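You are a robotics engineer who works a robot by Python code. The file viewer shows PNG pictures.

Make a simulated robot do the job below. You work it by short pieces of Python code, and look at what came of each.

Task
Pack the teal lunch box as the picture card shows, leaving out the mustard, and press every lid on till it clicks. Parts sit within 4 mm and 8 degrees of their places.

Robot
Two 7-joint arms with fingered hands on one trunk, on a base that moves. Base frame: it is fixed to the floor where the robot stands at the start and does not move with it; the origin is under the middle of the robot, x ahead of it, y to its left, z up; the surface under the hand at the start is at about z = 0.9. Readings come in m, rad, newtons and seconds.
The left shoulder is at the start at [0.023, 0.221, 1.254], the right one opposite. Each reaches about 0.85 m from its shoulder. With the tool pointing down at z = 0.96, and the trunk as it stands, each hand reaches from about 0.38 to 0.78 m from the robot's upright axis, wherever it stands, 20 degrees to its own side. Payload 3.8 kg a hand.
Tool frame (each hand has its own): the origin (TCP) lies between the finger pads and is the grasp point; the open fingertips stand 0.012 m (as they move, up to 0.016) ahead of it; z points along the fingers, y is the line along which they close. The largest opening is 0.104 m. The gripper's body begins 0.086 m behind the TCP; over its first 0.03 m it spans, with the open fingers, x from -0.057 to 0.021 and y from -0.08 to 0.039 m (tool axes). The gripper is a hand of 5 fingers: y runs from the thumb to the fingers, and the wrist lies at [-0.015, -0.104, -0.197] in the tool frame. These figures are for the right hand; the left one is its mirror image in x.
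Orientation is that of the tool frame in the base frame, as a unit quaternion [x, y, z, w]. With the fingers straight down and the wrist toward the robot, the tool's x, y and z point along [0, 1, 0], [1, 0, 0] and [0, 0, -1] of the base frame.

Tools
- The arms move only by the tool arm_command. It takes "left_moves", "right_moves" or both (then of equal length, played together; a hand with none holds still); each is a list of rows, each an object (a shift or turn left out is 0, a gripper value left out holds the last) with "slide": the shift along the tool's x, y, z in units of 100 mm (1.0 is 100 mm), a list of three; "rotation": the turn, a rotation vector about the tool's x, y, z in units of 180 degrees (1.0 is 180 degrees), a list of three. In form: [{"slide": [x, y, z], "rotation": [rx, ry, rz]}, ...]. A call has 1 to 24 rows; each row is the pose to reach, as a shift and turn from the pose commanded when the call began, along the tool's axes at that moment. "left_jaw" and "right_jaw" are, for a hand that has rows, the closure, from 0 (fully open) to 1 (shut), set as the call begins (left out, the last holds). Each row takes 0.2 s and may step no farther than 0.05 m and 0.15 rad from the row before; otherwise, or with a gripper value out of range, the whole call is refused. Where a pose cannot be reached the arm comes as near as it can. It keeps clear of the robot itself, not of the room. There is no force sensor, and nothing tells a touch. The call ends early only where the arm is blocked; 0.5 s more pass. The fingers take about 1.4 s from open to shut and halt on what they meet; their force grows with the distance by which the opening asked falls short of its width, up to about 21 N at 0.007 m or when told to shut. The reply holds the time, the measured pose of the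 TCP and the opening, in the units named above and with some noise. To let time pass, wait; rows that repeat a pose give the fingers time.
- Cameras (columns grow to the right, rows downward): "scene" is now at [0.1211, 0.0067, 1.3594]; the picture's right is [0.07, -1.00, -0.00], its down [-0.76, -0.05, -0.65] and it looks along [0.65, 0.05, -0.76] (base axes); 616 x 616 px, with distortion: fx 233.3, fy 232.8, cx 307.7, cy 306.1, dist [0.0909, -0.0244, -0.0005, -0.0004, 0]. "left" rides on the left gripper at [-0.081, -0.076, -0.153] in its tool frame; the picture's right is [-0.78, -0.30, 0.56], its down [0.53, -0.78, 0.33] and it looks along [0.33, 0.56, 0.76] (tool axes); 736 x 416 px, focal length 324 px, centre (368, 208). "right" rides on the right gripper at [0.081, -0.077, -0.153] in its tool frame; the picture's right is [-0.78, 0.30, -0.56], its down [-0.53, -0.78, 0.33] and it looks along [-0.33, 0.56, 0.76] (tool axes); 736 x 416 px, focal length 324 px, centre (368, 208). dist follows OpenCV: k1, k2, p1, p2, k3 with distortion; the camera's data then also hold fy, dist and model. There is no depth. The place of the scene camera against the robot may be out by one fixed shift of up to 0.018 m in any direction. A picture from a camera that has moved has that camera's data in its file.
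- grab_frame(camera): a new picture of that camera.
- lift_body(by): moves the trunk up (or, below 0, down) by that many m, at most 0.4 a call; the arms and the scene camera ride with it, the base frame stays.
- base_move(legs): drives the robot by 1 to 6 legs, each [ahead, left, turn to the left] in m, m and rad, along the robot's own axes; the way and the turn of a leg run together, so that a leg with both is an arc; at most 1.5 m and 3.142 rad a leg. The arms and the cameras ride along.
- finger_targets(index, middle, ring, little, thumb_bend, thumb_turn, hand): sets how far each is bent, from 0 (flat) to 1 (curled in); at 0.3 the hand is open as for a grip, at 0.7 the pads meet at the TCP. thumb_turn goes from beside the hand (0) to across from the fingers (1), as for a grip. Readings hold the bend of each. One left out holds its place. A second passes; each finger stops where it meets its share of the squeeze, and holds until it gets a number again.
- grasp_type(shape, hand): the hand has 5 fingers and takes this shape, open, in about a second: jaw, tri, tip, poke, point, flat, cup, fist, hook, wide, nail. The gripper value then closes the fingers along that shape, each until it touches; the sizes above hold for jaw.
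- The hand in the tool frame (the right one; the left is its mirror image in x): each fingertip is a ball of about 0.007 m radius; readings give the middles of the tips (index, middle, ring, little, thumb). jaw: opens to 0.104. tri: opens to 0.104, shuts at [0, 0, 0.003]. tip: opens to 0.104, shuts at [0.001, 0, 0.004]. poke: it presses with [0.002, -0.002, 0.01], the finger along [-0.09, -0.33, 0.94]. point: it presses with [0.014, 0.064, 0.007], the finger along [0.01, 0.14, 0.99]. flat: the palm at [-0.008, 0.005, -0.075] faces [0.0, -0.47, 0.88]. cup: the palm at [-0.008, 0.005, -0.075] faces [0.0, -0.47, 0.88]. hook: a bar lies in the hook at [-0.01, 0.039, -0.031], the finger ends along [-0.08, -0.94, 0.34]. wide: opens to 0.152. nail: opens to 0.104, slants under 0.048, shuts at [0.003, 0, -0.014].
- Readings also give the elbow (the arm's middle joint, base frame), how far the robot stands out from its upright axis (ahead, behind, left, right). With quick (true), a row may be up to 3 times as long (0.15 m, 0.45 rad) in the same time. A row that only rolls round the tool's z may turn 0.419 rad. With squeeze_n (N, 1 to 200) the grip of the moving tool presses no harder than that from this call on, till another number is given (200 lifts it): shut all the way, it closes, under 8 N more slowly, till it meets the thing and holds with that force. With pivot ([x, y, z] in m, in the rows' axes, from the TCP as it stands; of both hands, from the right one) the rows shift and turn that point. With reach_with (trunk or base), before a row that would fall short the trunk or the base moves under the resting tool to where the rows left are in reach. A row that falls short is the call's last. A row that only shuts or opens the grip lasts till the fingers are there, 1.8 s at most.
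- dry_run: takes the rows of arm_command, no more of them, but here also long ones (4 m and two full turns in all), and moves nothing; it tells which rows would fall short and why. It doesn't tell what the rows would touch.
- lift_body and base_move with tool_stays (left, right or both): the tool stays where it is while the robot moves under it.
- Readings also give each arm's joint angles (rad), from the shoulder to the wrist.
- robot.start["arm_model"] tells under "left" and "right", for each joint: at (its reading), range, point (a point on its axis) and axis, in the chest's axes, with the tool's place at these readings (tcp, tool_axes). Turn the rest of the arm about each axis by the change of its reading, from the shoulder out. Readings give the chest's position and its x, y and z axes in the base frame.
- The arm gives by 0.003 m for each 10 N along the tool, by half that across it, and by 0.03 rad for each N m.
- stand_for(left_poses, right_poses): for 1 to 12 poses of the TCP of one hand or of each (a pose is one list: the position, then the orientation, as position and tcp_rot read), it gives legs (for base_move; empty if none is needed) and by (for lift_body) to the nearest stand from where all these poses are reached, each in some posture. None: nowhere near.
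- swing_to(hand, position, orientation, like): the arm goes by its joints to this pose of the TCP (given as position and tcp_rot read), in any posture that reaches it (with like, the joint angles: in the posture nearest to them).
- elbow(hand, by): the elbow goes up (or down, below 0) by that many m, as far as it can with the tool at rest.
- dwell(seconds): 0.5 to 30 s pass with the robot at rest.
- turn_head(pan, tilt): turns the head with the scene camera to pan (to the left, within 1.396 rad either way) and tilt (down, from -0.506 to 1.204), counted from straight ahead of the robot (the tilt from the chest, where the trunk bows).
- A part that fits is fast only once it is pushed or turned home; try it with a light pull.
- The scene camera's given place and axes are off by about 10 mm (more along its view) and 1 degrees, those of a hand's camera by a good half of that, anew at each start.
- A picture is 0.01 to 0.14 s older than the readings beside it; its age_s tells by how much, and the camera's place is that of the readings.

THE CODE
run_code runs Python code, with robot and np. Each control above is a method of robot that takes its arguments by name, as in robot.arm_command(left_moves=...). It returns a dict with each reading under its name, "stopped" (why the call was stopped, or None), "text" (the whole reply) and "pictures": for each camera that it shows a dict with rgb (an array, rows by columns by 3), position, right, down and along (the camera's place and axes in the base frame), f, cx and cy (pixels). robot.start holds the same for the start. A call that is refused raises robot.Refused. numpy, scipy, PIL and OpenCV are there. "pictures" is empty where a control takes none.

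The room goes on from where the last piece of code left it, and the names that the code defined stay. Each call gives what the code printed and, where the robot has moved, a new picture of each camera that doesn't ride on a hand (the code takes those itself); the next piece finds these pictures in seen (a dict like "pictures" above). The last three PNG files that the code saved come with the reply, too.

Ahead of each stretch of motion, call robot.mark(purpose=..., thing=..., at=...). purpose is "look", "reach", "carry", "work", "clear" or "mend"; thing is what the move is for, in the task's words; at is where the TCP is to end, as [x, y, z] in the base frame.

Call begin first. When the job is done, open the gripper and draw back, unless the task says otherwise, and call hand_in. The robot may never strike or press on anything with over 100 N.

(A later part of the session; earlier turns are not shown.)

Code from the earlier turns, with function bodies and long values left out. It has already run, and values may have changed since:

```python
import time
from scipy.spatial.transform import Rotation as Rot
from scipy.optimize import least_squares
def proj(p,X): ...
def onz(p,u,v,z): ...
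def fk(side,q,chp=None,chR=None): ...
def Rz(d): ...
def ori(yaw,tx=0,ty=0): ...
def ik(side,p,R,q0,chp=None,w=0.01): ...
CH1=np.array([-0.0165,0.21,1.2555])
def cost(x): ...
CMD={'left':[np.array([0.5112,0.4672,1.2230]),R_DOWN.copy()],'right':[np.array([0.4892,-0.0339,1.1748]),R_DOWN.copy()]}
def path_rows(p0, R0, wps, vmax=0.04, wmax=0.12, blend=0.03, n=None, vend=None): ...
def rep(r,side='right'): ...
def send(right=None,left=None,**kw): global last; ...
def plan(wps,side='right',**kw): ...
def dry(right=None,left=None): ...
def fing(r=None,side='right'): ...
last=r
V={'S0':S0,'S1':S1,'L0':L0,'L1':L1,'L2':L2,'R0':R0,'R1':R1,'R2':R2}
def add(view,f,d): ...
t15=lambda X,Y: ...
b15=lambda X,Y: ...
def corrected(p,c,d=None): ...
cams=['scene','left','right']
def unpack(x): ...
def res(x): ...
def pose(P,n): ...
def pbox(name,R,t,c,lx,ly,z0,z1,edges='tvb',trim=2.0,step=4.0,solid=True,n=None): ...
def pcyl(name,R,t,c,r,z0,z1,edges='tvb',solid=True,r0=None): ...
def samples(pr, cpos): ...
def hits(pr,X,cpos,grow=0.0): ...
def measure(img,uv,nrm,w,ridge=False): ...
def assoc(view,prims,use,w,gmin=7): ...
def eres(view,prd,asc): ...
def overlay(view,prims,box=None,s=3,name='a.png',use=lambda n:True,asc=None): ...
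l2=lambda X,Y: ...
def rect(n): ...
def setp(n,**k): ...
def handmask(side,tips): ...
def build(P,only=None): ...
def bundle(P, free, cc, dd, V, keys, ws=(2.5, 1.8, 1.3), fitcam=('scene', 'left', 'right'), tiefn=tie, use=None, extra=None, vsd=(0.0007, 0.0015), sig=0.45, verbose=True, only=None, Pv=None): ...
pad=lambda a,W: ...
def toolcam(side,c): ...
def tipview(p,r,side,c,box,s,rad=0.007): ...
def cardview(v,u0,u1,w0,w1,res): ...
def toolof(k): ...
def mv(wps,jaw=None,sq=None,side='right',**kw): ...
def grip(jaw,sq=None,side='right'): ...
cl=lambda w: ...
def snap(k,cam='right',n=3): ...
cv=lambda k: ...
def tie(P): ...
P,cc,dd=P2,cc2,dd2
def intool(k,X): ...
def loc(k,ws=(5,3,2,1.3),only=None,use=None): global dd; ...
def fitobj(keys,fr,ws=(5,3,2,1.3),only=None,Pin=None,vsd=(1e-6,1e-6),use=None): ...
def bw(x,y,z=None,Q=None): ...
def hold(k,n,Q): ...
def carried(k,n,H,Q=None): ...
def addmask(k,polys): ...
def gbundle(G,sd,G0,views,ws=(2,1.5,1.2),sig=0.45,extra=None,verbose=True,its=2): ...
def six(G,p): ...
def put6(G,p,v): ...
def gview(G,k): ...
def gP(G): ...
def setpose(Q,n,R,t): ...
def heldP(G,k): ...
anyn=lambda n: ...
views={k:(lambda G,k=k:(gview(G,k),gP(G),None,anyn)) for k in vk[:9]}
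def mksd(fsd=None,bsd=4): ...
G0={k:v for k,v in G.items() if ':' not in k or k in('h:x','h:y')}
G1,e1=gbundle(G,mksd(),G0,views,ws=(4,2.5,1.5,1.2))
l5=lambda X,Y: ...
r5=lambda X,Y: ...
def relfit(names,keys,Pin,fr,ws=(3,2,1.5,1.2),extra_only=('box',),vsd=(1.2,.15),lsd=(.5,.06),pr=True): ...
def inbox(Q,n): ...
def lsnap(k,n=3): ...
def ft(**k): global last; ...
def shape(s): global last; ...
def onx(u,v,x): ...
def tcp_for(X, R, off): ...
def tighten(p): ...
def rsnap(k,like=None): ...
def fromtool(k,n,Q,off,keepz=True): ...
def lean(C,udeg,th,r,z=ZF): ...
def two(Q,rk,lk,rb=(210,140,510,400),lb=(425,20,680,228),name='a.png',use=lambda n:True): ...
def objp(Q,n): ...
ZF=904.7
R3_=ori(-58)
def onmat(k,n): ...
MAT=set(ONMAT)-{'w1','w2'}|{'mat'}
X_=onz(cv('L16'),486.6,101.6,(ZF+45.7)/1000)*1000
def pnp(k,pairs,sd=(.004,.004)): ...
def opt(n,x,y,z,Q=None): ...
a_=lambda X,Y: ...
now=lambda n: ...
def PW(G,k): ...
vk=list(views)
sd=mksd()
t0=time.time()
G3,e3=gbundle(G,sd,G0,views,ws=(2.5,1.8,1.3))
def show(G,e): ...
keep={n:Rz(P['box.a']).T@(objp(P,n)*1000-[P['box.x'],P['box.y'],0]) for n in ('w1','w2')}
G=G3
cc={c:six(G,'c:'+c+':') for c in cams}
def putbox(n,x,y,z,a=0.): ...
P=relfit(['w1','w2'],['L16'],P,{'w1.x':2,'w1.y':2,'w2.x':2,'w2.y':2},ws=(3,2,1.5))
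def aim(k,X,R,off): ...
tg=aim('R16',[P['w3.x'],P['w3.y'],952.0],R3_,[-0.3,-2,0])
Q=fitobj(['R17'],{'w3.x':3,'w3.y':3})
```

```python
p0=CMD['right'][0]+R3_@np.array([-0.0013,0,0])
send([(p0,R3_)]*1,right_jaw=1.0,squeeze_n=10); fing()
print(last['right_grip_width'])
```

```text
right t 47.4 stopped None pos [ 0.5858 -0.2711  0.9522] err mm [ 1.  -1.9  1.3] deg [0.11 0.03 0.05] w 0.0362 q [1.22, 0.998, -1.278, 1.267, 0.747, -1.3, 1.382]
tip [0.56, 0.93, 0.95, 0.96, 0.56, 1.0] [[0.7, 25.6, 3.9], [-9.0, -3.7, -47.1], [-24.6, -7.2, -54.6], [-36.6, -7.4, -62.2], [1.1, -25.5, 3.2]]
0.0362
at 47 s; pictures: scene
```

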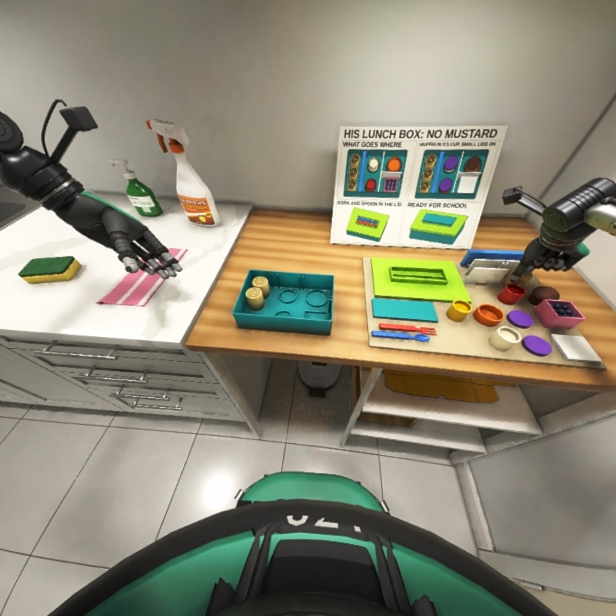

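```python
grip(1.0,10)
rsnap('R18','R17'); loc('R18',ws=(3,2,1.3),use=lambda k,n:onmat(k,n) and n!='w3')
def pinchmid(r=None):
    f=np.array((r or last)['right_fingertips'])*1000; return (f[0]+f[4])/2
Q=fromtool('R18','w3',Q,[-0.5,pinchmid()[1],0]); Q=fitobj(['R18'],{'w3.x':3,'w3.y':3},Pin=Q,ws=(3,2,1.5)); H=hold('R18','w3',Q); print(H[1]*1000)
if last['right_grip_width']<0.035:
    Rt,tb=lean((-43.9,79),135,8,18.3,ZF); Rh=Rt@ori(-45+P['box.a']); tg=tb-Rh@H[1]; print(tg)
    hov=tg+np.array([0.0,-0.002,0.062]); p0=CMD['right'][0]
    pa=plan([(np.r_[p0[:2],1.03],R3_),(np.r_[hov[:2],1.03],Rh),(hov,Rh)],blend=[0.02,0.04],vmax=0.043)
    t=dry(pa+[(tg,Rh)]).split('\n')[0]; print(len(pa),t)
    if t.startswith('every'):
        robot.mark(purpose='carry',thing='wrap',at=tg.tolist())
        send(pa); fing()
        rsnap('R19'); lsnap('L19'); Q=carried('R19','w3',H,Q); two(Q,'R19','L19')
```

```text
right t 48.1 stopped None pos [ 0.5857 -0.2712  0.952 ] err mm [ 0.9 -2.   1.1] deg [0.11 0.03 0.05] w 0.0346 q [1.22, 0.997, -1.278, 1.267, 0.747, -1.3, 1.382]
tip [0.57, 0.96, 0.98, 0.99, 0.57, 1.0] [[1.0, 22.6, 3.8], [-7.9, -4.5, -52.1], [-23.9, -7.1, -60.2], [-35.6, -8.3, -66.3], [0.1, -23.8, 2.5]]
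R18 dv [ 0.4  1.  -0.6] [0.03 0.07 0.06] tool-cmd [ 2.2 -0.3  0.1] [ 0.08  0.01 -0.  ]
{'R18': (35, 0.18)}
w3.x 587.05(0.2); w3.y -270.48(0.3)
[-0.5303  0.8769 43.8998]
[0.4503 0.3653 0.9508]
20 every row is in reach
right t 52.5 stopped None pos [0.4502 0.3621 1.0138] err mm [-0.1 -1.2  1. ] deg [-0.17  0.12  0.1 ] w 0.0343 q [1.604, -0.265, -1.653, 1.115, 1.183, -1.794, 2.173]
tip [0.57, 1.0, 1.0, 1.0, 0.57, 1.0] [[0.7, 23.0, 3.9], [-7.9, -2.0, -58.7], [-25.2, -5.1, -65.1], [-37.0, -4.9, -70.0], [0.1, -23.8, 2.5]]
at 53 s; pictures: scene, a.png
```

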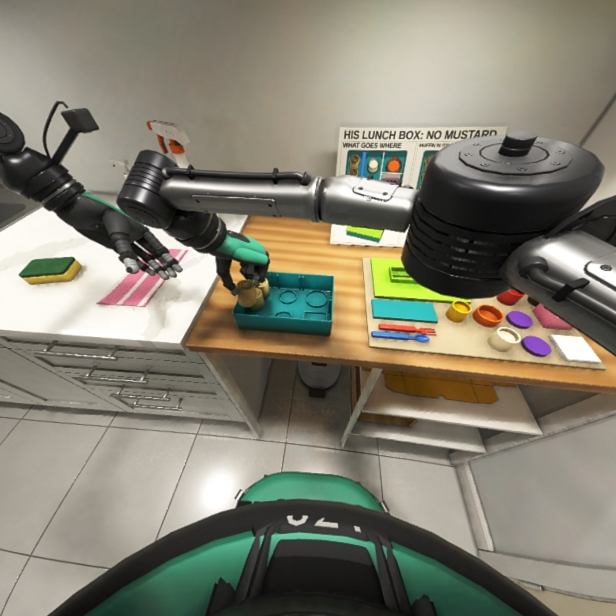

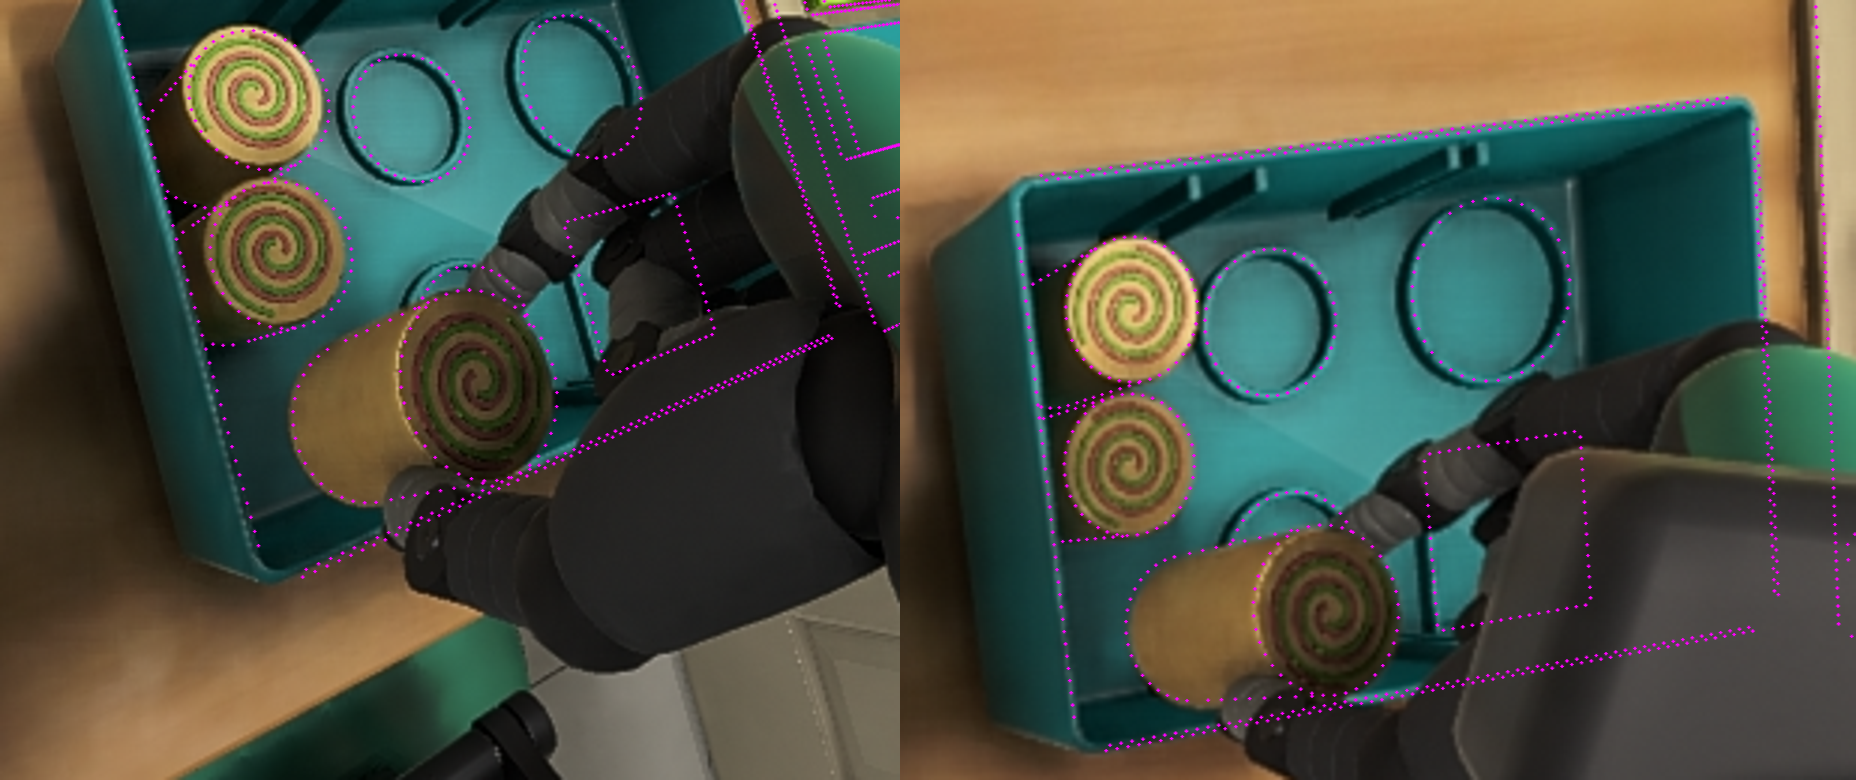

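```python
Q=relfit(['w3'],['R19','L19'],Q,{'w3.x':3,'w3.y':3,'w3.z':2,'w3.rx':3,'w3.ry':3},ws=(4,3,2,1.5,1.2),extra_only=('box','w1','w2'))
H2=hold('R19','w3',Q); print(H2[1]*1000,H2[0][:,2])
Rt,tb=lean((-44.2,79),135,8,18.3,ZF-0.3); tg=CMD['right'][0]+tb-objp(Q,'w3')
mv([(tg+[-0.0015,0,0.025],Rh),(tg,Rh)],vmax=0.02,blend=0.005); fing()
rsnap('R20','R19'); lsnap('L20')
Q=carried('R20','w3',H2,Q)
Q=relfit(['w3'],['R20','L20'],Q,{'w3.x':1.5,'w3.y':1.5,'w3.z':1,'w3.rx':2,'w3.ry':2},extra_only=('box','w1','w2'))
two(Q,'R20','L20',rb=(170,80,510,400)); print(hold('R20','w3',Q)[1]*1000)
```

```text
{'R19': (436, 0.23), 'L19': (473, 0.18)}
  R19 [-0.9  -0.91 -0.13 -0.06  0.17 -0.06]  L19 [ 0.02  0.05 -0.03  0.   -0.01 -0.01]
  w3 x -43.9 y 78.3 z 969.4 tilt 7.4 4.4 yaw 13.4 {'x': 0.3, 'y': 0.5, 'z': 0.9, 'rx': 0.5, 'ry': 0.5}
[ 0.529   0.5325 44.2523] [-0.0072  0.0111 -0.9999]
right t 54.0 stopped None pos [0.449  0.3624 0.9513] err mm [-1.1 -1.5  1. ] deg [-0.06  0.17  0.09] w 0.0343 q [1.457, -0.279, -1.682, 1.065, 1.058, -1.733, 2.178]
tip [0.57, 1.0, 1.0, 1.0, 0.57, 1.0] [[0.7, 23.0, 3.9], [-7.9, -2.0, -58.7], [-25.2, -5.1, -65.1], [-37.0, -4.9, -70.0], [0.1, -23.8, 2.5]]
{'R20': (371, 0.26), 'L20': (398, 0.17)}
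  R20 [-0.84  0.84  0.88 -0.04  0.03 -0.05]  L20 [-0.08  0.34 -0.12 -0.   -0.02 -0.01]
  w3 x -44.1 y 77.6 z 906.7 tilt 6.1 4.6 yaw 13.4 {'x': 0.7, 'y': 1.0, 'z': 0.9, 'rx': 1.0, 'ry': 0.9}
[-0.2366  1.7819 44.9926]
at 54 s; pictures: scene, a.png
```

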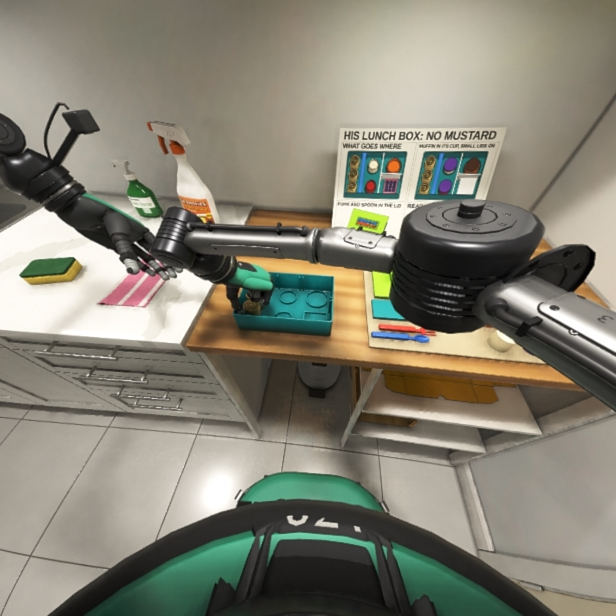

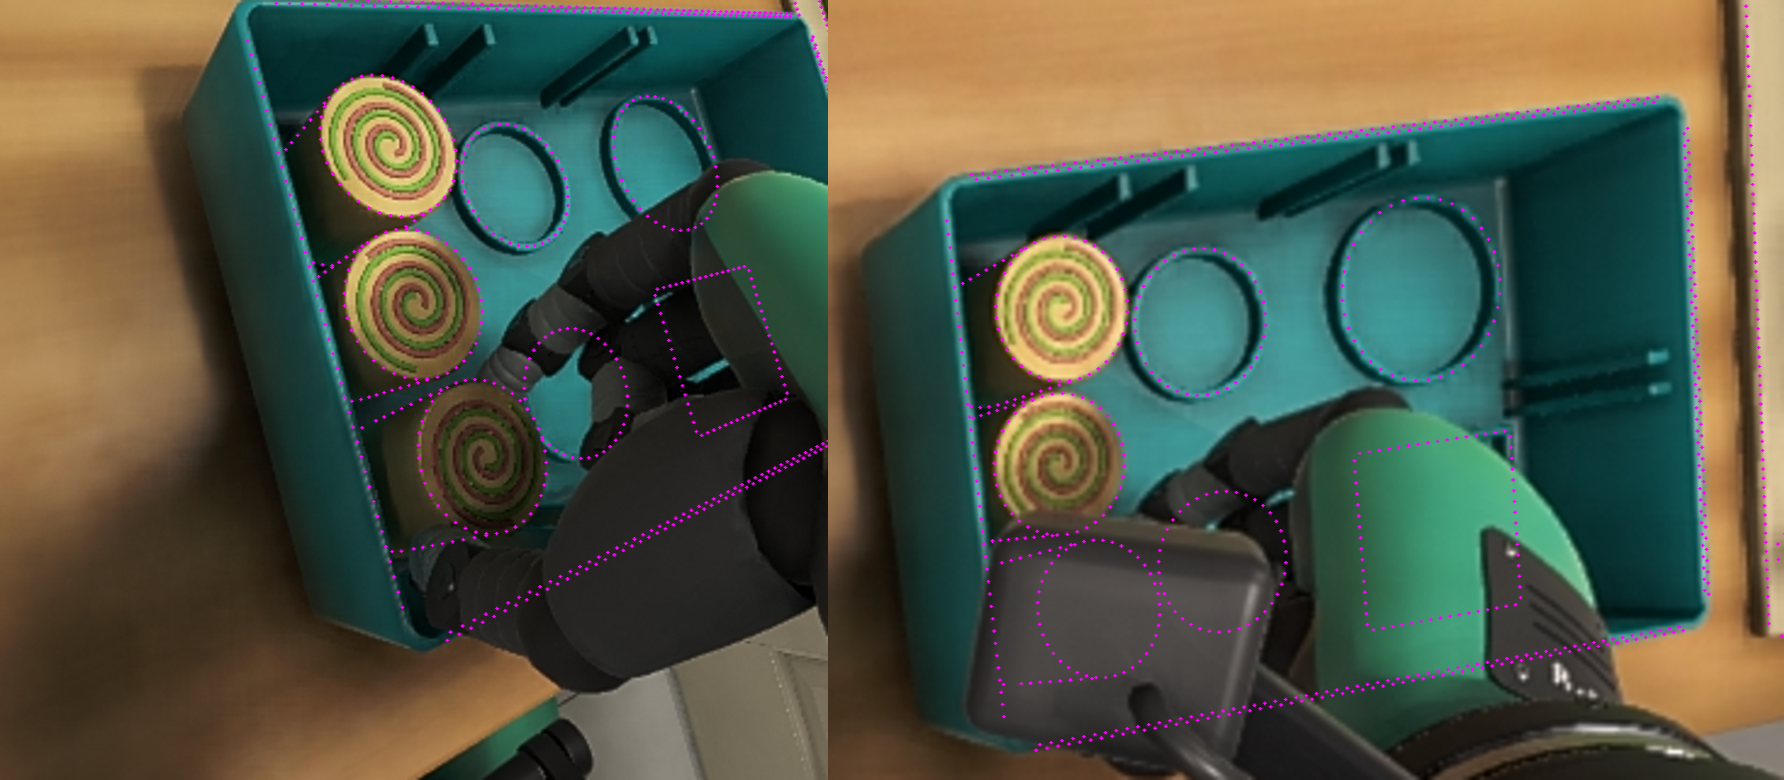

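```python
def handspheres(yi,yt,tri=False):
    S=[]
    def link(n,a,b,ra,rb,k=5):
        for t in np.linspace(0,1,k): S.append((n,np.array(a)*(1-t)+np.array(b)*t,ra*(1-t)+rb*t))
    b=0.3+(58.3-yi)/130; ph=np.radians(-24+254*(b-0.32))
    for x in ((8.5,-8.5) if tri else (0.,)):
        tip=np.array([x,yi,4.]); dip=tip+15*np.array([0,np.sin(ph),-np.cos(ph)]); pip=np.array([x+(1 if tri else 4),43.1-(b-.32)*25,-34.9+(b-.32)*10])
        link('idx',tip,dip,6.6,7.6); link('idx',dip,pip,8.2,9); S.append(('inail',tip+5.5*np.array([0,np.cos(ph)*.75-np.sin(ph)*.65,np.sin(ph)*.75+np.cos(ph)*.65]),3))
    ps_=np.radians(30-(abs(yt)-25.4)*1.0); tip=np.array([0,yt,3.]); ip=tip+17*np.array([0,-np.sin(ps_),-np.cos(ps_)]); mcp=np.array([-2,ip[1]*.6-18,-42.])
    link('thb',tip,ip,7.3,8.3); link('thb',ip,mcp,9.5,12); link('thb',mcp,[-8,-35,-85],14,19)
    for sx in (-3.5,3.5): S.append(('tnail',tip+[sx,0,0]+7.5*np.array([0,-np.cos(ps_)*.75+np.sin(ps_)*.65,np.sin(ps_)*.75+np.cos(ps_)*.65]),2.5))
    for x,dz in (((-25,-2),(-39,-8)) if tri else ((-9.5,0),(-25,-2),(-39,-8))): link('curl',[x,31,-32.5+dz],[x,3,-33+dz],9,8.3,4)
    return S
def sdist(pr,X):
    o=(X-pr['t'])@pr['R']; dz=np.maximum(pr['z0']-o[:,2],o[:,2]-pr['z1'])
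    q=np.stack([np.abs(o[:,0])-pr['lx']/2,np.abs(o[:,1])-pr['ly']/2,dz],1) if pr['kind']=='box' else np.stack([np.hypot(o[:,0],o[:,1])-pr['r'],dz],1)
    return (np.linalg.norm(np.maximum(q,0),axis=1)+np.minimum(q.max(1),0))*1000
def clear(p,R,S,Q=None,skip=(),lim=4):
    X=p+np.array([s[1] for s in S])@R.T/1000; r=np.array([s[2] for s in S]); out={}
    for pr in build(Q or P):
        if not pr['solid'] or pr['name'].split('/')[0] in skip: continue
        d=sdist(pr,X)-r
        for (n,_,_),v in zip(S,d):
            if v<lim: out[n+'-'+pr['name']]=round(float(min(v,out.get(n+'-'+pr['name'],99))),1)
    return out
def tobox(X): R,t=pose(P,'box'); v=R.T@(np.array(X)-t)*1000; v[2]=X[2]*1000; return v.round(1)
a20,B20=toolof('R20'); off=a20-CMD['right'][0]; print(off*1000)
print(tobox(a20+B20@np.array([0.7,23,3.9])/1000),tobox(a20+B20@np.array([0,-23.8,2.5])/1000),clear(a20,B20,handspheres(23,-23.8),Q,('w3',)))
yw=-45+P['box.a']; itip=np.array([0,26.4,4.5]); S38=handspheres(26.4,-27.4)
def byidx(x,y,z,roll,yaw=yw):
    R=ori(yaw,roll); return tcp_for(bw(x,y,z)*1000,R,itip),R
print(np.degrees(Rot.from_matrix(ori(yw).T@B20).as_rotvec()))
def diag(s,z,roll): return byidx(-43.9+s*.7071,79-s*.7071,z,roll)
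wps=[diag(35.5,944.6,-8),diag(34.5,944.6,2),diag(33,944.5,12),diag(30.5,944,21),diag(27.5,944,28),diag(24.8,944,28)]
for p,R in wps: print(tobox(p+R@np.array([0,-27.4,3])/1000),clear(p,R,S38,Q))
print(dry([(p-off,R) for p,R in wps]).split('\n')[0])
```

```text
[-0.7749  0.5957  1.1322]
[-24.4  59.5 944.4] [-57.6  91.5 952.4] {'thb-box/wy0': 3.6, 'thb-box/wx1': 2.5}
[ 8.139  -0.1603 -0.132 ]
[-56.6  91.7 938.6] {'thb-box/wy0': -4.4, 'thb-box/wx1': -5.0, 'thb-w3': -2.7, 'tnail-w3': 3.0}
[-57.5  92.6 948. ] {'thb-box/wy0': -0.2, 'thb-box/wx1': -0.2, 'idx-w3': 3.5, 'thb-w3': -0.2}
[-57.6  92.7 957.2] {'idx-w3': 2.1, 'thb-w3': 1.2}
[-57.5  92.6 964.7] {'idx-w3': -0.3, 'inail-w3': 3.6}
[-57.5  92.6 970.6] {'idx-w3': -3.2, 'inail-w3': -0.0}
[-59.5  94.6 970.6] {'idx-w3': -5.9, 'inail-w3': -2.7}
every row is in reach
at 54 s; pictures: scene
```

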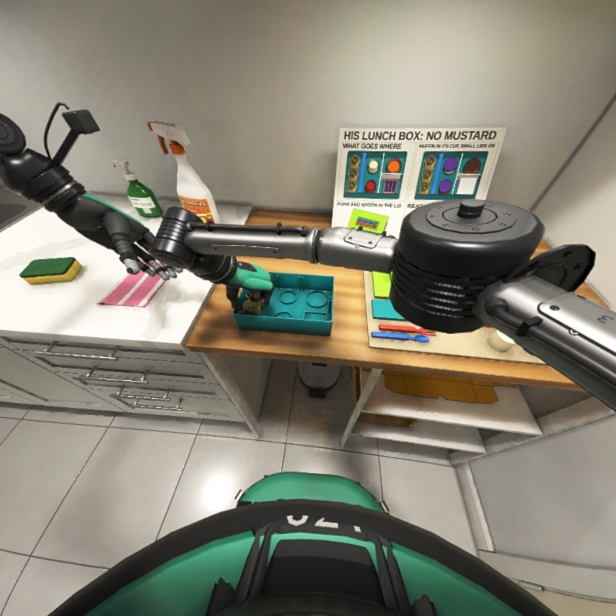

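```python
print(tobox(a20+B20@itip/1000))
wps=[diag(32.3,944.2,9),diag(31,944.3,15),diag(28.5,944.3,21),diag(26,944.3,24),diag(24.9,944.3,24.5)]
for p,R in wps: print(tobox(p+R@np.array([0,-27.4,3])/1000),clear(p,R,S38,Q))
print(dry([(p-off,R) for p,R in wps]).split('\n')[0])
```

```text
[-22.5  56.6 943.3]
[-58.5  93.6 954.1] {'thb-box/wy0': 2.9, 'tnail-box/wy0': 4.0, 'thb-box/wx1': 2.9, 'idx-w3': 1.4, 'thb-w3': 2.0}
[-58.5  93.6 959.7] {'tnail-box/wy0': 3.5, 'tnail-box/wx1': 3.6, 'idx-w3': 0.1, 'thb-w3': 3.4}
[-58.9  94.  965. ] {'tnail-box/wy0': 3.0, 'tnail-box/wx1': 3.0, 'idx-w3': -2.3, 'inail-w3': 1.6}
[-59.8  94.9 967.6] {'tnail-box/wy0': 3.7, 'tnail-box/wx1': 3.7, 'idx-w3': -4.7, 'inail-w3': -1.2}
[-60.5  95.6 968. ] {'tnail-box/wy0': 3.7, 'tnail-box/wx1': 3.7, 'idx-w3': -5.8, 'inail-w3': -2.3}
every row is in reach
at 54 s; pictures: scene
```

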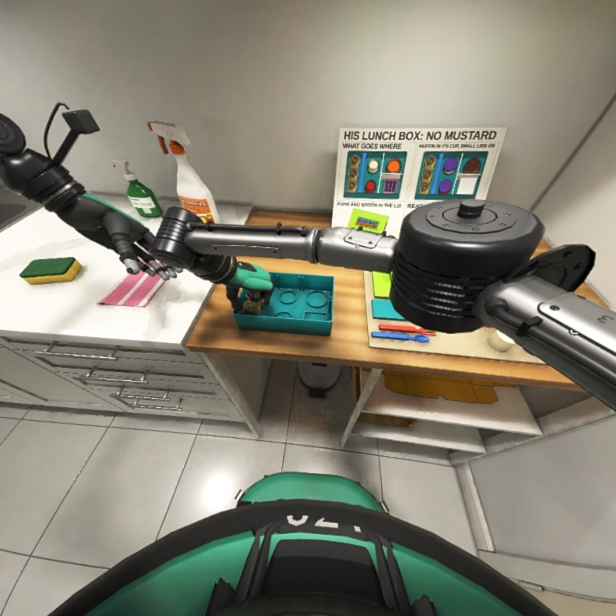

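```python
robot.mark(purpose='carry',thing='wrap',at=(wps[-1][0]-off).tolist())
send([(p-off,R) for p,R in wps],right_jaw=cl(39)); fing()
rsnap('R21','R20'); lsnap('L21')
putbox('w3',-43.9,79,ZF)
Q=relfit(['w1','w2','w3'],['R21','L21'],P,{n+a:2.5 for n in('w1','w2','w3') for a in('.x','.y')},ws=(4,3,2,1.3))
two(Q,'R21','L21',rb=(170,80,510,400))
a21,B21=toolof('R21'); print(tobox(a21+B21@np.array(last['right_fingertips'][0])),(a21-CMD['right'][0])*1000)
```

```text
right t 55.5 stopped None pos [0.4486 0.3653 0.9589] err mm [-0.2 -1.   0.7] deg [-0.04 -0.08  0.12] w 0.0392 q [1.412, -0.155, -1.534, 1.107, 1.168, -1.648, 2.082]
tip [0.54, 0.94, 0.96, 0.98, 0.55, 1.0] [[-0.5, 27.0, 3.5], [-7.9, -4.1, -48.0], [-24.8, -6.4, -57.1], [-36.7, -7.5, -64.1], [0.0, -27.2, 3.5]]
{'R21': (464, 0.27), 'L21': (287, 0.21)}
  R21 [-1.48  0.3   0.45 -0.01  0.13 -0.19]  L21 [-0.11  0.23 -0.08 -0.01 -0.02 -0.01]
  w1 x -0.4 y 79.4 z 904.7 tilt 0.0 0.0 yaw 0.0 {'x': 0.2, 'y': 0.2}
  w2 x 38.7 y 74.3 z 904.7 tilt 0.0 0.0 yaw 0.0 {'x': 0.2, 'y': 0.2}
  w3 x -45.7 y 79.9 z 904.7 tilt 0.0 0.0 yaw 0.0 {'x': 0.3, 'y': 0.2}
[-25.9  60.8 944.4] [-0.6883  1.0063  0.5772]
at 55 s; pictures: scene, a.png
```

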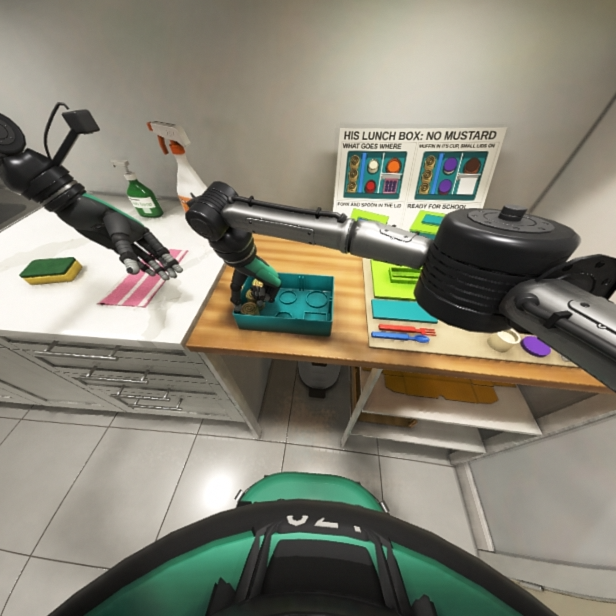

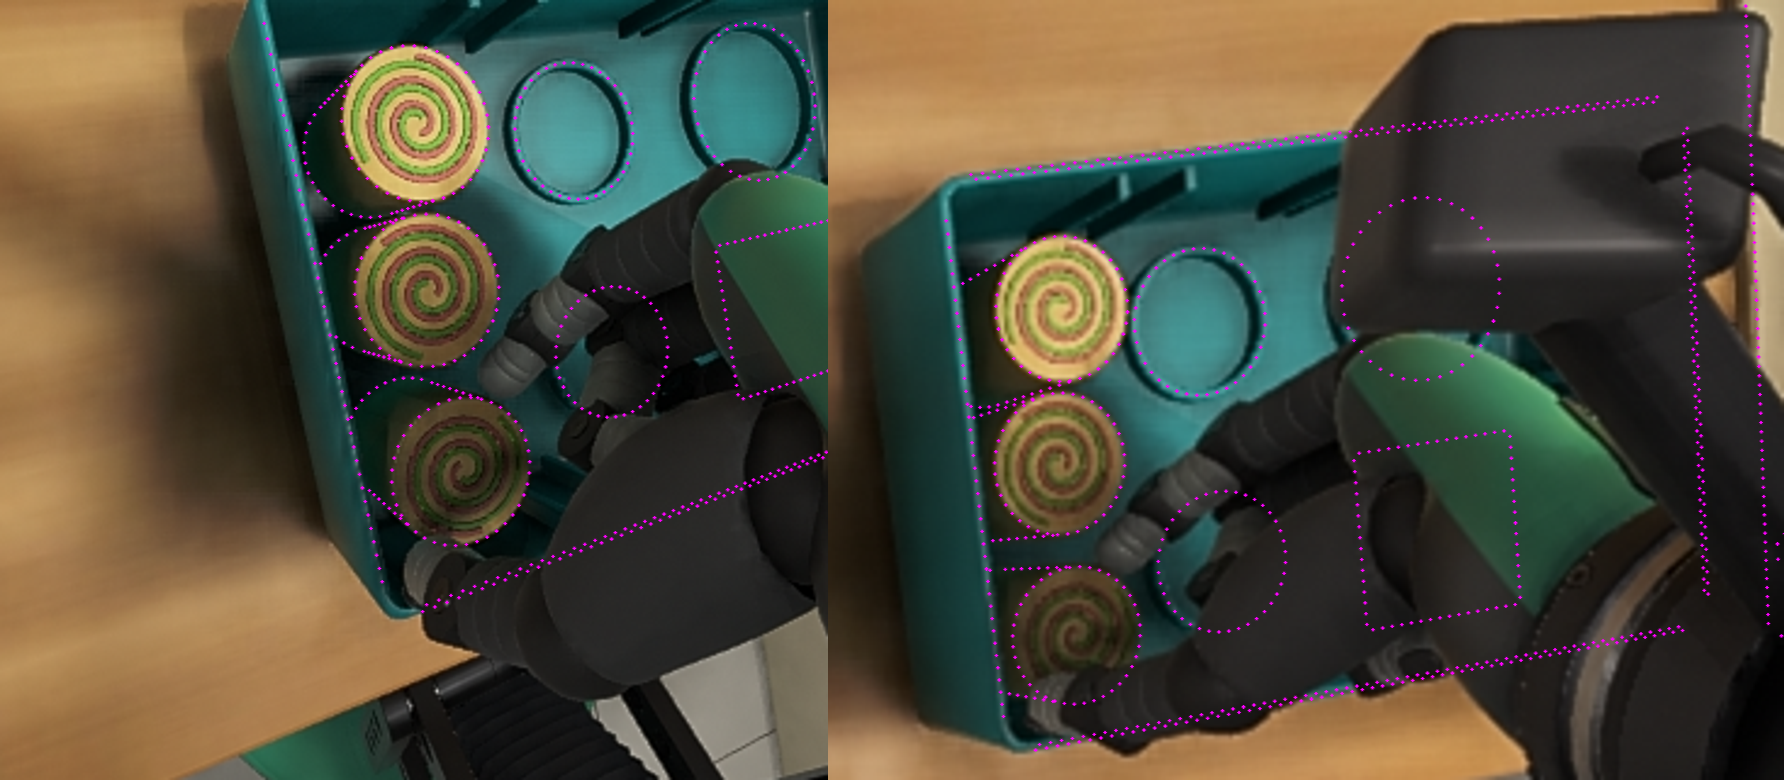

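```python
for n in ('w1','w2','w3'): P[n+'.x'],P[n+'.y']=Q[n+'.x'],Q[n+'.y']
off=a21-CMD['right'][0]; itip=np.array([-0.5,27,3.8]); S39=handspheres(27,-27.2)
dr=np.array([5.2,4.7]); dr/=np.linalg.norm(dr); T2=np.array([43.9,79.0])
pp=[(-15,48.5),(8,48),tuple(T2-dr*37),tuple(T2-dr*25.6)]
wps=[byidx(x,y,943.5,24.5) for x,y in pp]
for p,R in wps: print(clear(p,R,S39))
pa=plan([(p-off,R) for p,R in wps[:3]],vmax=0.015,blend=0.008); pa+=path_rows(*pa[-1],[(wps[3][0]-off,wps[3][1])],n=4)
print(len(pa),min(min(clear(p+off,R,S39,skip=('w2','w3')).values(),default=9) for p,R in pa),dry(pa).split('\n')[0])
robot.mark(purpose='mend',thing='wrap',at=pa[-1][0].tolist())
send(pa); fing()
rsnap('R22','R21'); lsnap('L22')
putbox('w2',43.9,79,ZF)
Q=relfit(['w1','w2','w3'],['R22','L22'],P,{n+a:2.5 for n in('w1','w2','w3') for a in('.x','.y')},ws=(4,3,2,1.3))
two(Q,'R22','L22',rb=(170,80,510,400))
```

```text
{}
{}
{}
{'tnail-box/wy0': 1.9, 'idx-w2': -6.9, 'inail-w2': -3.1}
10 1.9 every row is in reach
right t 57.8 stopped None pos [0.4989 0.3651 0.9585] err mm [-0.8 -0.2  0.9] deg [-0.04 -0.08  0.12] w 0.0399 q [1.428, -0.274, -1.513, 0.777, 1.155, -1.583, 1.878]
tip [0.54, 0.93, 0.95, 0.96, 0.55, 1.0] [[-0.5, 27.0, 3.5], [-8.2, -4.0, -46.9], [-24.5, -7.2, -55.7], [-36.4, -6.9, -62.0], [0.0, -27.2, 3.5]]
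{'R22': (388, 0.22), 'L22': (444, 0.19)}
  R22 [-1.07  0.38  0.38 -0.1   0.   -0.03]  L22 [-0.02  0.22 -0.05 -0.01 -0.02  0.01]
  w1 x -0.4 y 79.8 z 904.7 tilt 0.0 0.0 yaw 0.0 {'x': 0.2, 'y': 0.2}
  w2 x 44.2 y 80.1 z 904.7 tilt 0.0 0.0 yaw 0.0 {'x': 0.2, 'y': 0.2}
  w3 x -45.5 y 79.3 z 904.7 tilt 0.0 0.0 yaw 0.0 {'x': 0.2, 'y': 0.2}
at 58 s; pictures: scene, a.png
```

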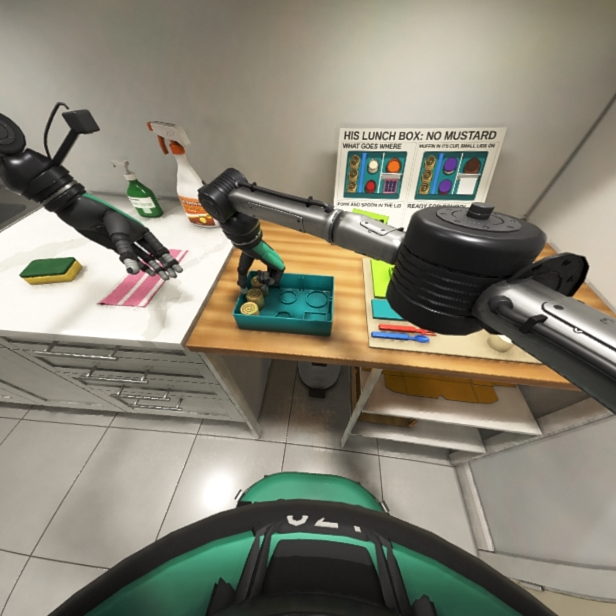

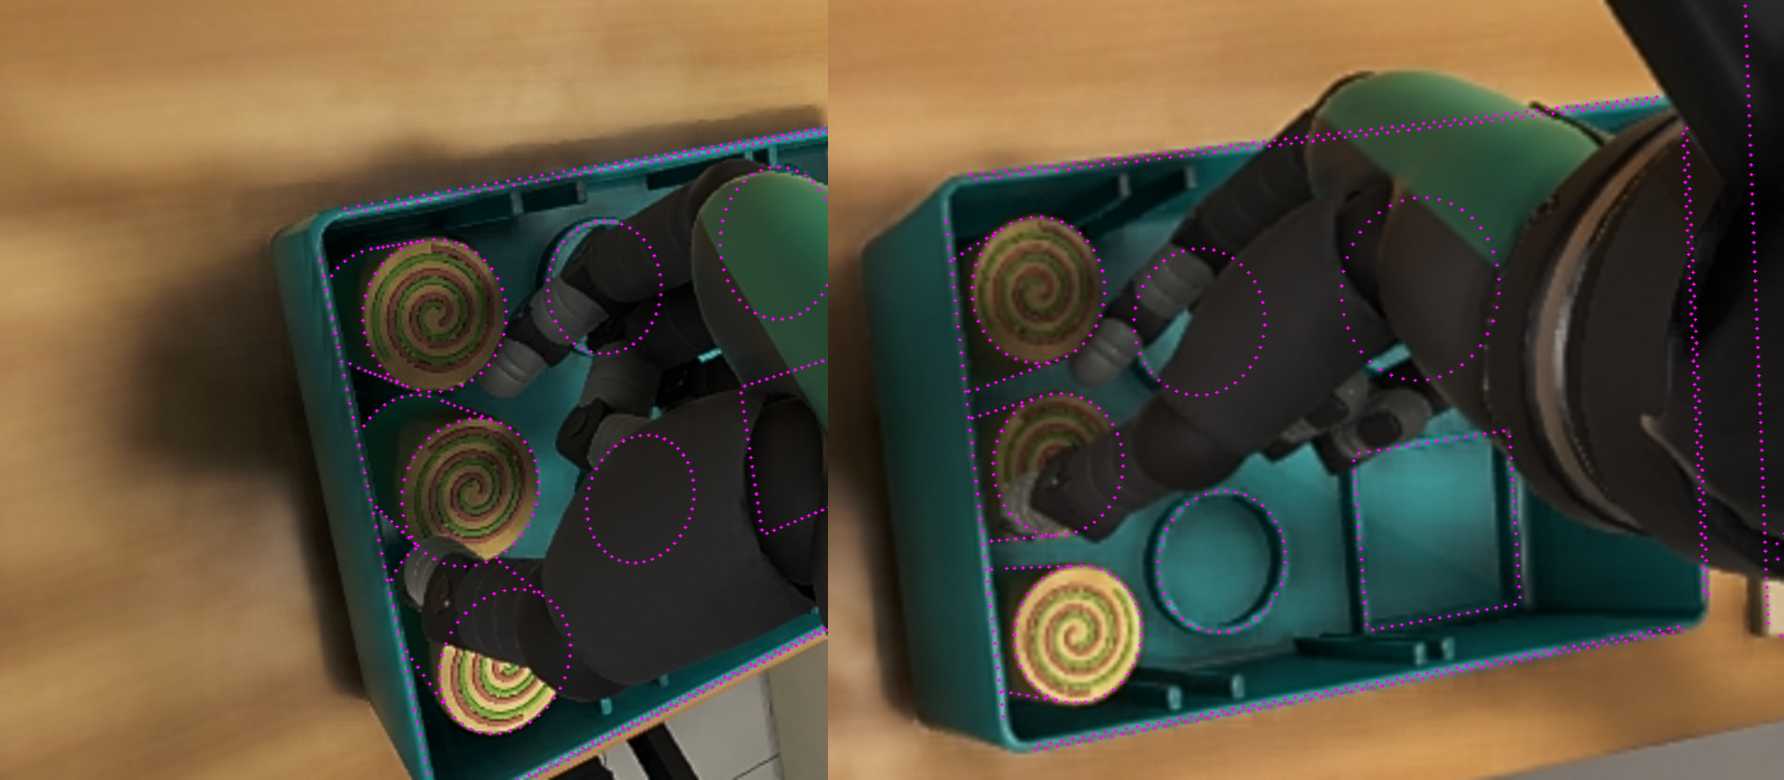

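```python
for n in ('w1','w2','w3'): P[n+'.x'],P[n+'.y']=Q[n+'.x'],Q[n+'.y']
s0=gview(G,'S0')
print('table right edge',onz(s0,567,387,.902),onz(s0,462,217,.902),'R16',onz(cv('R16'),*a_(985,10),.902),onz(cv('R16'),*a_(1140,300),.902),'floor/wall',onz(s0,412,462,0),onz(s0,432,530,0))
Rtub=ori(90+P['tub.a']); gt=tcp_for([P['tub.x'],P['tub.y'],P['zm']+P['tub.h']-1.5],Rtub,[0,0,0]); hov=gt+[0,0,0.045]
p0,R0_=CMD['right']; b=Rz(P['box.a'])@np.array([-.74,-.67,0])
w1_=[(p0+b*.004+[0,0,.012],R0_),(p0+b*.004+[0,-.01,.06],Rz(5)@R0_),(np.array([0.48,0.05,1.04]),ori(30,6)),(np.r_[hov[:2]+[0,.04],1.02],ori(82)),(hov,Rtub)]
pa=plan(w1_,vmax=0.048,wmax=0.143,blend=[0.005,0.03,0.08,0.03]); print(len(pa))
print(dry(pa[:23]+[(gt,Rtub)]))
q,e1,e2,mg=ik('right',gt,Rtub,np.array([0.7,1.0,-0.6,1.3,1.8,-1.4,-1.3]),CH1); print(q,e1,mg,fk('right',q,CH1)[2])
```

```text
table right edge [ 0.3275 -0.4576  0.902 ] [ 0.9372 -0.486   0.902 ] R16 [ 0.7737 -0.4743  0.902 ] [ 0.6267 -0.4701  0.902 ] floor/wall [ 0.3252 -0.4677  0.    ] [ 0.1048 -0.4907  0.    ]
20
every row is in reach
right fingertips at the last pose, as now bent (base frame): [[0.485, -0.276, 0.94], [0.492, -0.307, 0.991], [0.508, -0.311, 0.999], [0.519, -0.312, 1.006], [0.483, -0.33, 0.941]]
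[ 1.2844  0.7671 -0.8115  0.2047  1.5581 -1.7861 -2.1192] 0.0009008467405581755 0.16982363915205417 [[ 0.0232  0.0579  1.2539]
 [ 0.0232 -0.0111  1.2539]
 [ 0.0827 -0.0719  1.2333]
 [ 0.2426 -0.1984  1.1996]
 [ 0.3112 -0.2778  1.1704]
 [ 0.4917 -0.4058  1.1411]
 [ 0.4933 -0.3728  1.097 ]]
at 58 s; pictures: scene
```

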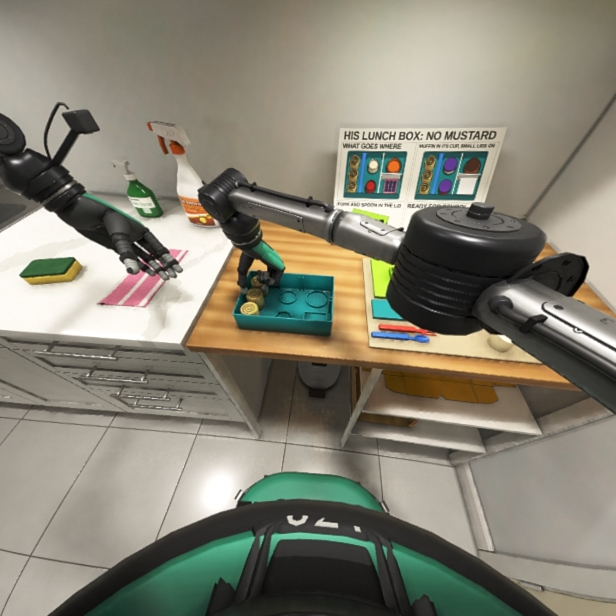

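```python
Rtub=ori(90+P['tub.a'],10); gt=tcp_for([P['tub.x'],P['tub.y'],P['zm']+P['tub.h']-4.5-5.7],Rtub,[0,-0.5,3.5]); hov=gt+[0,0,0.045]
w1_=[(p0+b*.004+[0,0,.012],R0_),(p0+b*.004+[0,-.01,.06],Rz(5)@R0_),(np.array([0.48,0.05,1.04]),ori(30,15)),(np.r_[hov[:2]+[0,.04],1.02],ori(82,10)),(hov,Rtub)]
pa=plan(w1_,vmax=0.046,wmax=0.135,blend=[0.005,0.03,0.08,0.03]); print(len(pa),gt)
print(dry(pa[:23]+[(gt,Rtub)]).split('\n')[0],[clear(p,R,S39) for p,R in pa[:4]])
robot.mark(purpose='reach',thing='berry tub',at=gt.tolist())
send(pa); shape('tri')
rsnap('R23'); lsnap('L23'); MAT-={'w3'}
loc('R23',use=lambda k,n:onmat(k,n) and not n.startswith('tub'))
Q=fitobj(['R23'],{'tub.x':3,'tub.y':3,'tub.a':3}); print(intool('R23',[Q['tub.x'],Q['tub.y'],P['zm']+P['tub.h']]))
Q=relfit(['w1','w2','w3'],['L23'],Q,{n+a:2.5 for n in('w1','w2','w3') for a in('.x','.y')})
two(Q,'R23','L23',rb=(140,80,500,416))
```

```text
21 [ 0.4828 -0.3008  0.938 ]
every row is in reach [{}, {}, {}, {}]
right t 62.6 stopped None pos [ 0.4836 -0.3011  0.9827] err mm [ 0.8 -0.3 -0.3] deg [ 0.01 -0.1   0.14] w 0.0399 q [1.374, 1.065, -1.326, 0.801, 1.923, -1.62, -1.805]
tri [0.31, 0.36, 0.95, 0.96, 0.34, 0.97] [[7.6, 58.1, 3.9], [-8.7, 50.8, 5.6], [-24.5, -7.2, -55.7], [-36.4, -6.9, -62.0], [1.2, -58.2, 2.0]]
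R23 dv [ 0.4 -0.2 -0. ] [ 0.07  0.06 -0.07] tool-cmd [1.1 0.2 0.4] [ 0.01 -0.12  0.07]
{'R23': (170, 0.14)}
tub.x 482.15(0.1); tub.y -302.01(0.1); tub.a -2.65(0.3)
[ 1.8668  5.2789 38.2633]
{'L23': (708, 0.15)}
  L23 [-0.07  0.15 -0.   -0.   -0.01  0.  ]
  w1 x -0.4 y 79.7 z 904.7 tilt 0.0 0.0 yaw 0.0 {'x': 0.3, 'y': 0.3}
  w2 x 44.2 y 80.4 z 904.7 tilt 0.0 0.0 yaw 0.0 {'x': 0.3, 'y': 0.3}
  w3 x -45.6 y 79.5 z 904.7 tilt 0.0 0.0 yaw 0.0 {'x': 0.3, 'y': 0.3}
at 64 s; pictures: scene, a.png
```

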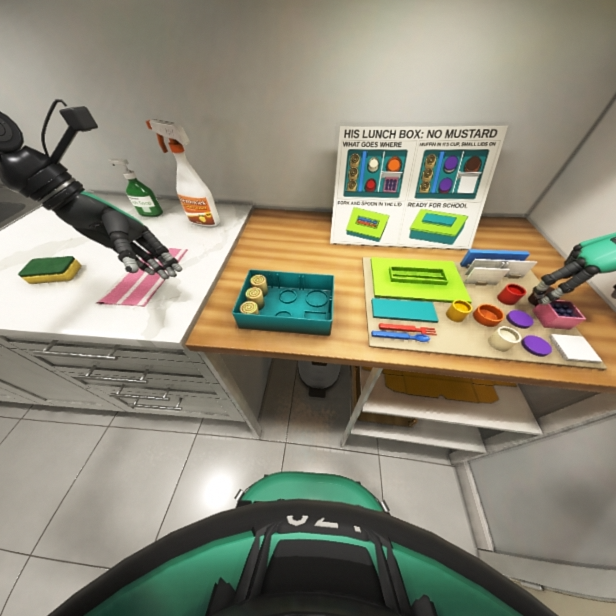

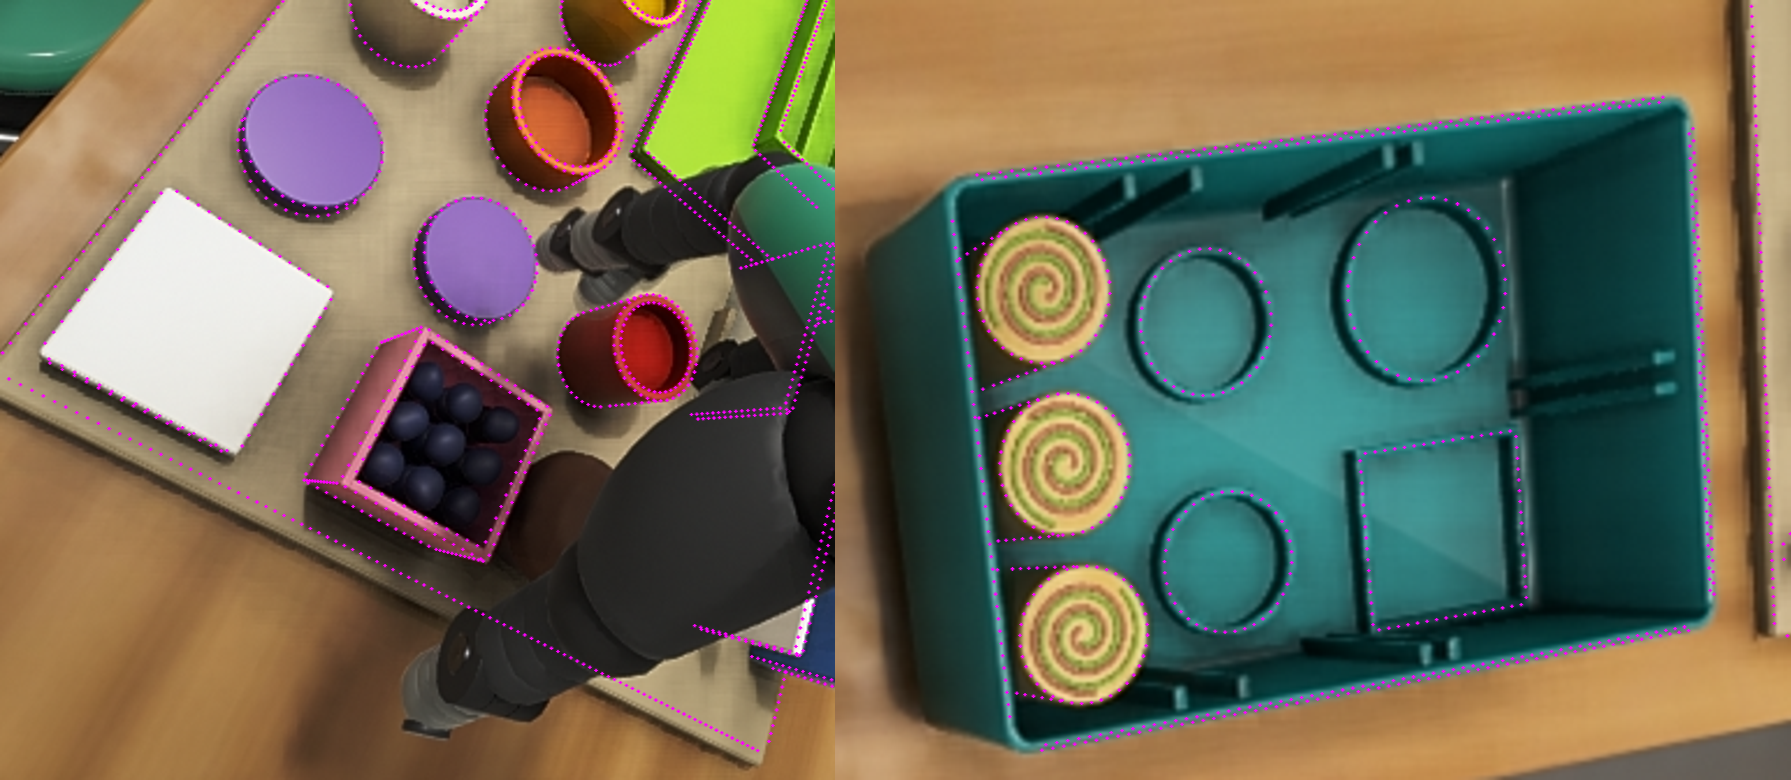

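```python
P=Q; P['mat.ly']+=5; P['mat.y']-=2.5
Rtub=ori(90+P['tub.a'],10); gt=aim('R23',[P['tub.x'],P['tub.y'],P['zm']+P['tub.h']-4.5-5.7],Rtub,[0,-0.5,3.5])
print(clear(gt,Rtub,handspheres(38,-38,True)))
mv([(gt+[0,0,.025],Rtub),(gt,Rtub)],jaw=cl(63),vmax=0.015,blend=0.005); fing()
rsnap('R24','R23'); loc('R24',ws=(3,2,1.3),use=lambda k,n:onmat(k,n) and not n.startswith('tub'))
Q=fitobj(['R24'],{'tub.x':3,'tub.y':3,'tub.a':3}); print(intool('R24',[Q['tub.x'],Q['tub.y'],P['zm']+P['tub.h']-10.2]))
overlay(cv('R24'),build(Q),(240,140,500,400),3,'a.png');
```

```text
{}
right t 67.7 stopped None pos [ 0.4825 -0.3024  0.9369] err mm [ 1.5 -1.3 -0.7] deg [ 0.01 -0.11  0.13] w 0.0633 q [1.307, 1.023, -1.372, 0.731, 1.969, -1.539, -1.876]
tri [0.45, 0.46, 0.95, 0.96, 0.46, 1.0] [[8.7, 38.8, 3.8], [-8.3, 39.1, 4.0], [-24.5, -7.2, -55.7], [-36.1, -8.2, -60.9], [0.3, -38.6, 2.3]]
R24 dv [-0.6 -0.4  0.6] [-0.05  0.07  0.03] tool-cmd [ 1.8 -0.3 -0. ] [-0.1  -0.11  0.13]
{'R24': (120, 0.16)}
tub.x 482.88(0.1); tub.y -301.48(0.1); tub.a -2.53(0.3)
[0.0184 0.3362 2.8803]
at 68 s; pictures: scene, a.png
```

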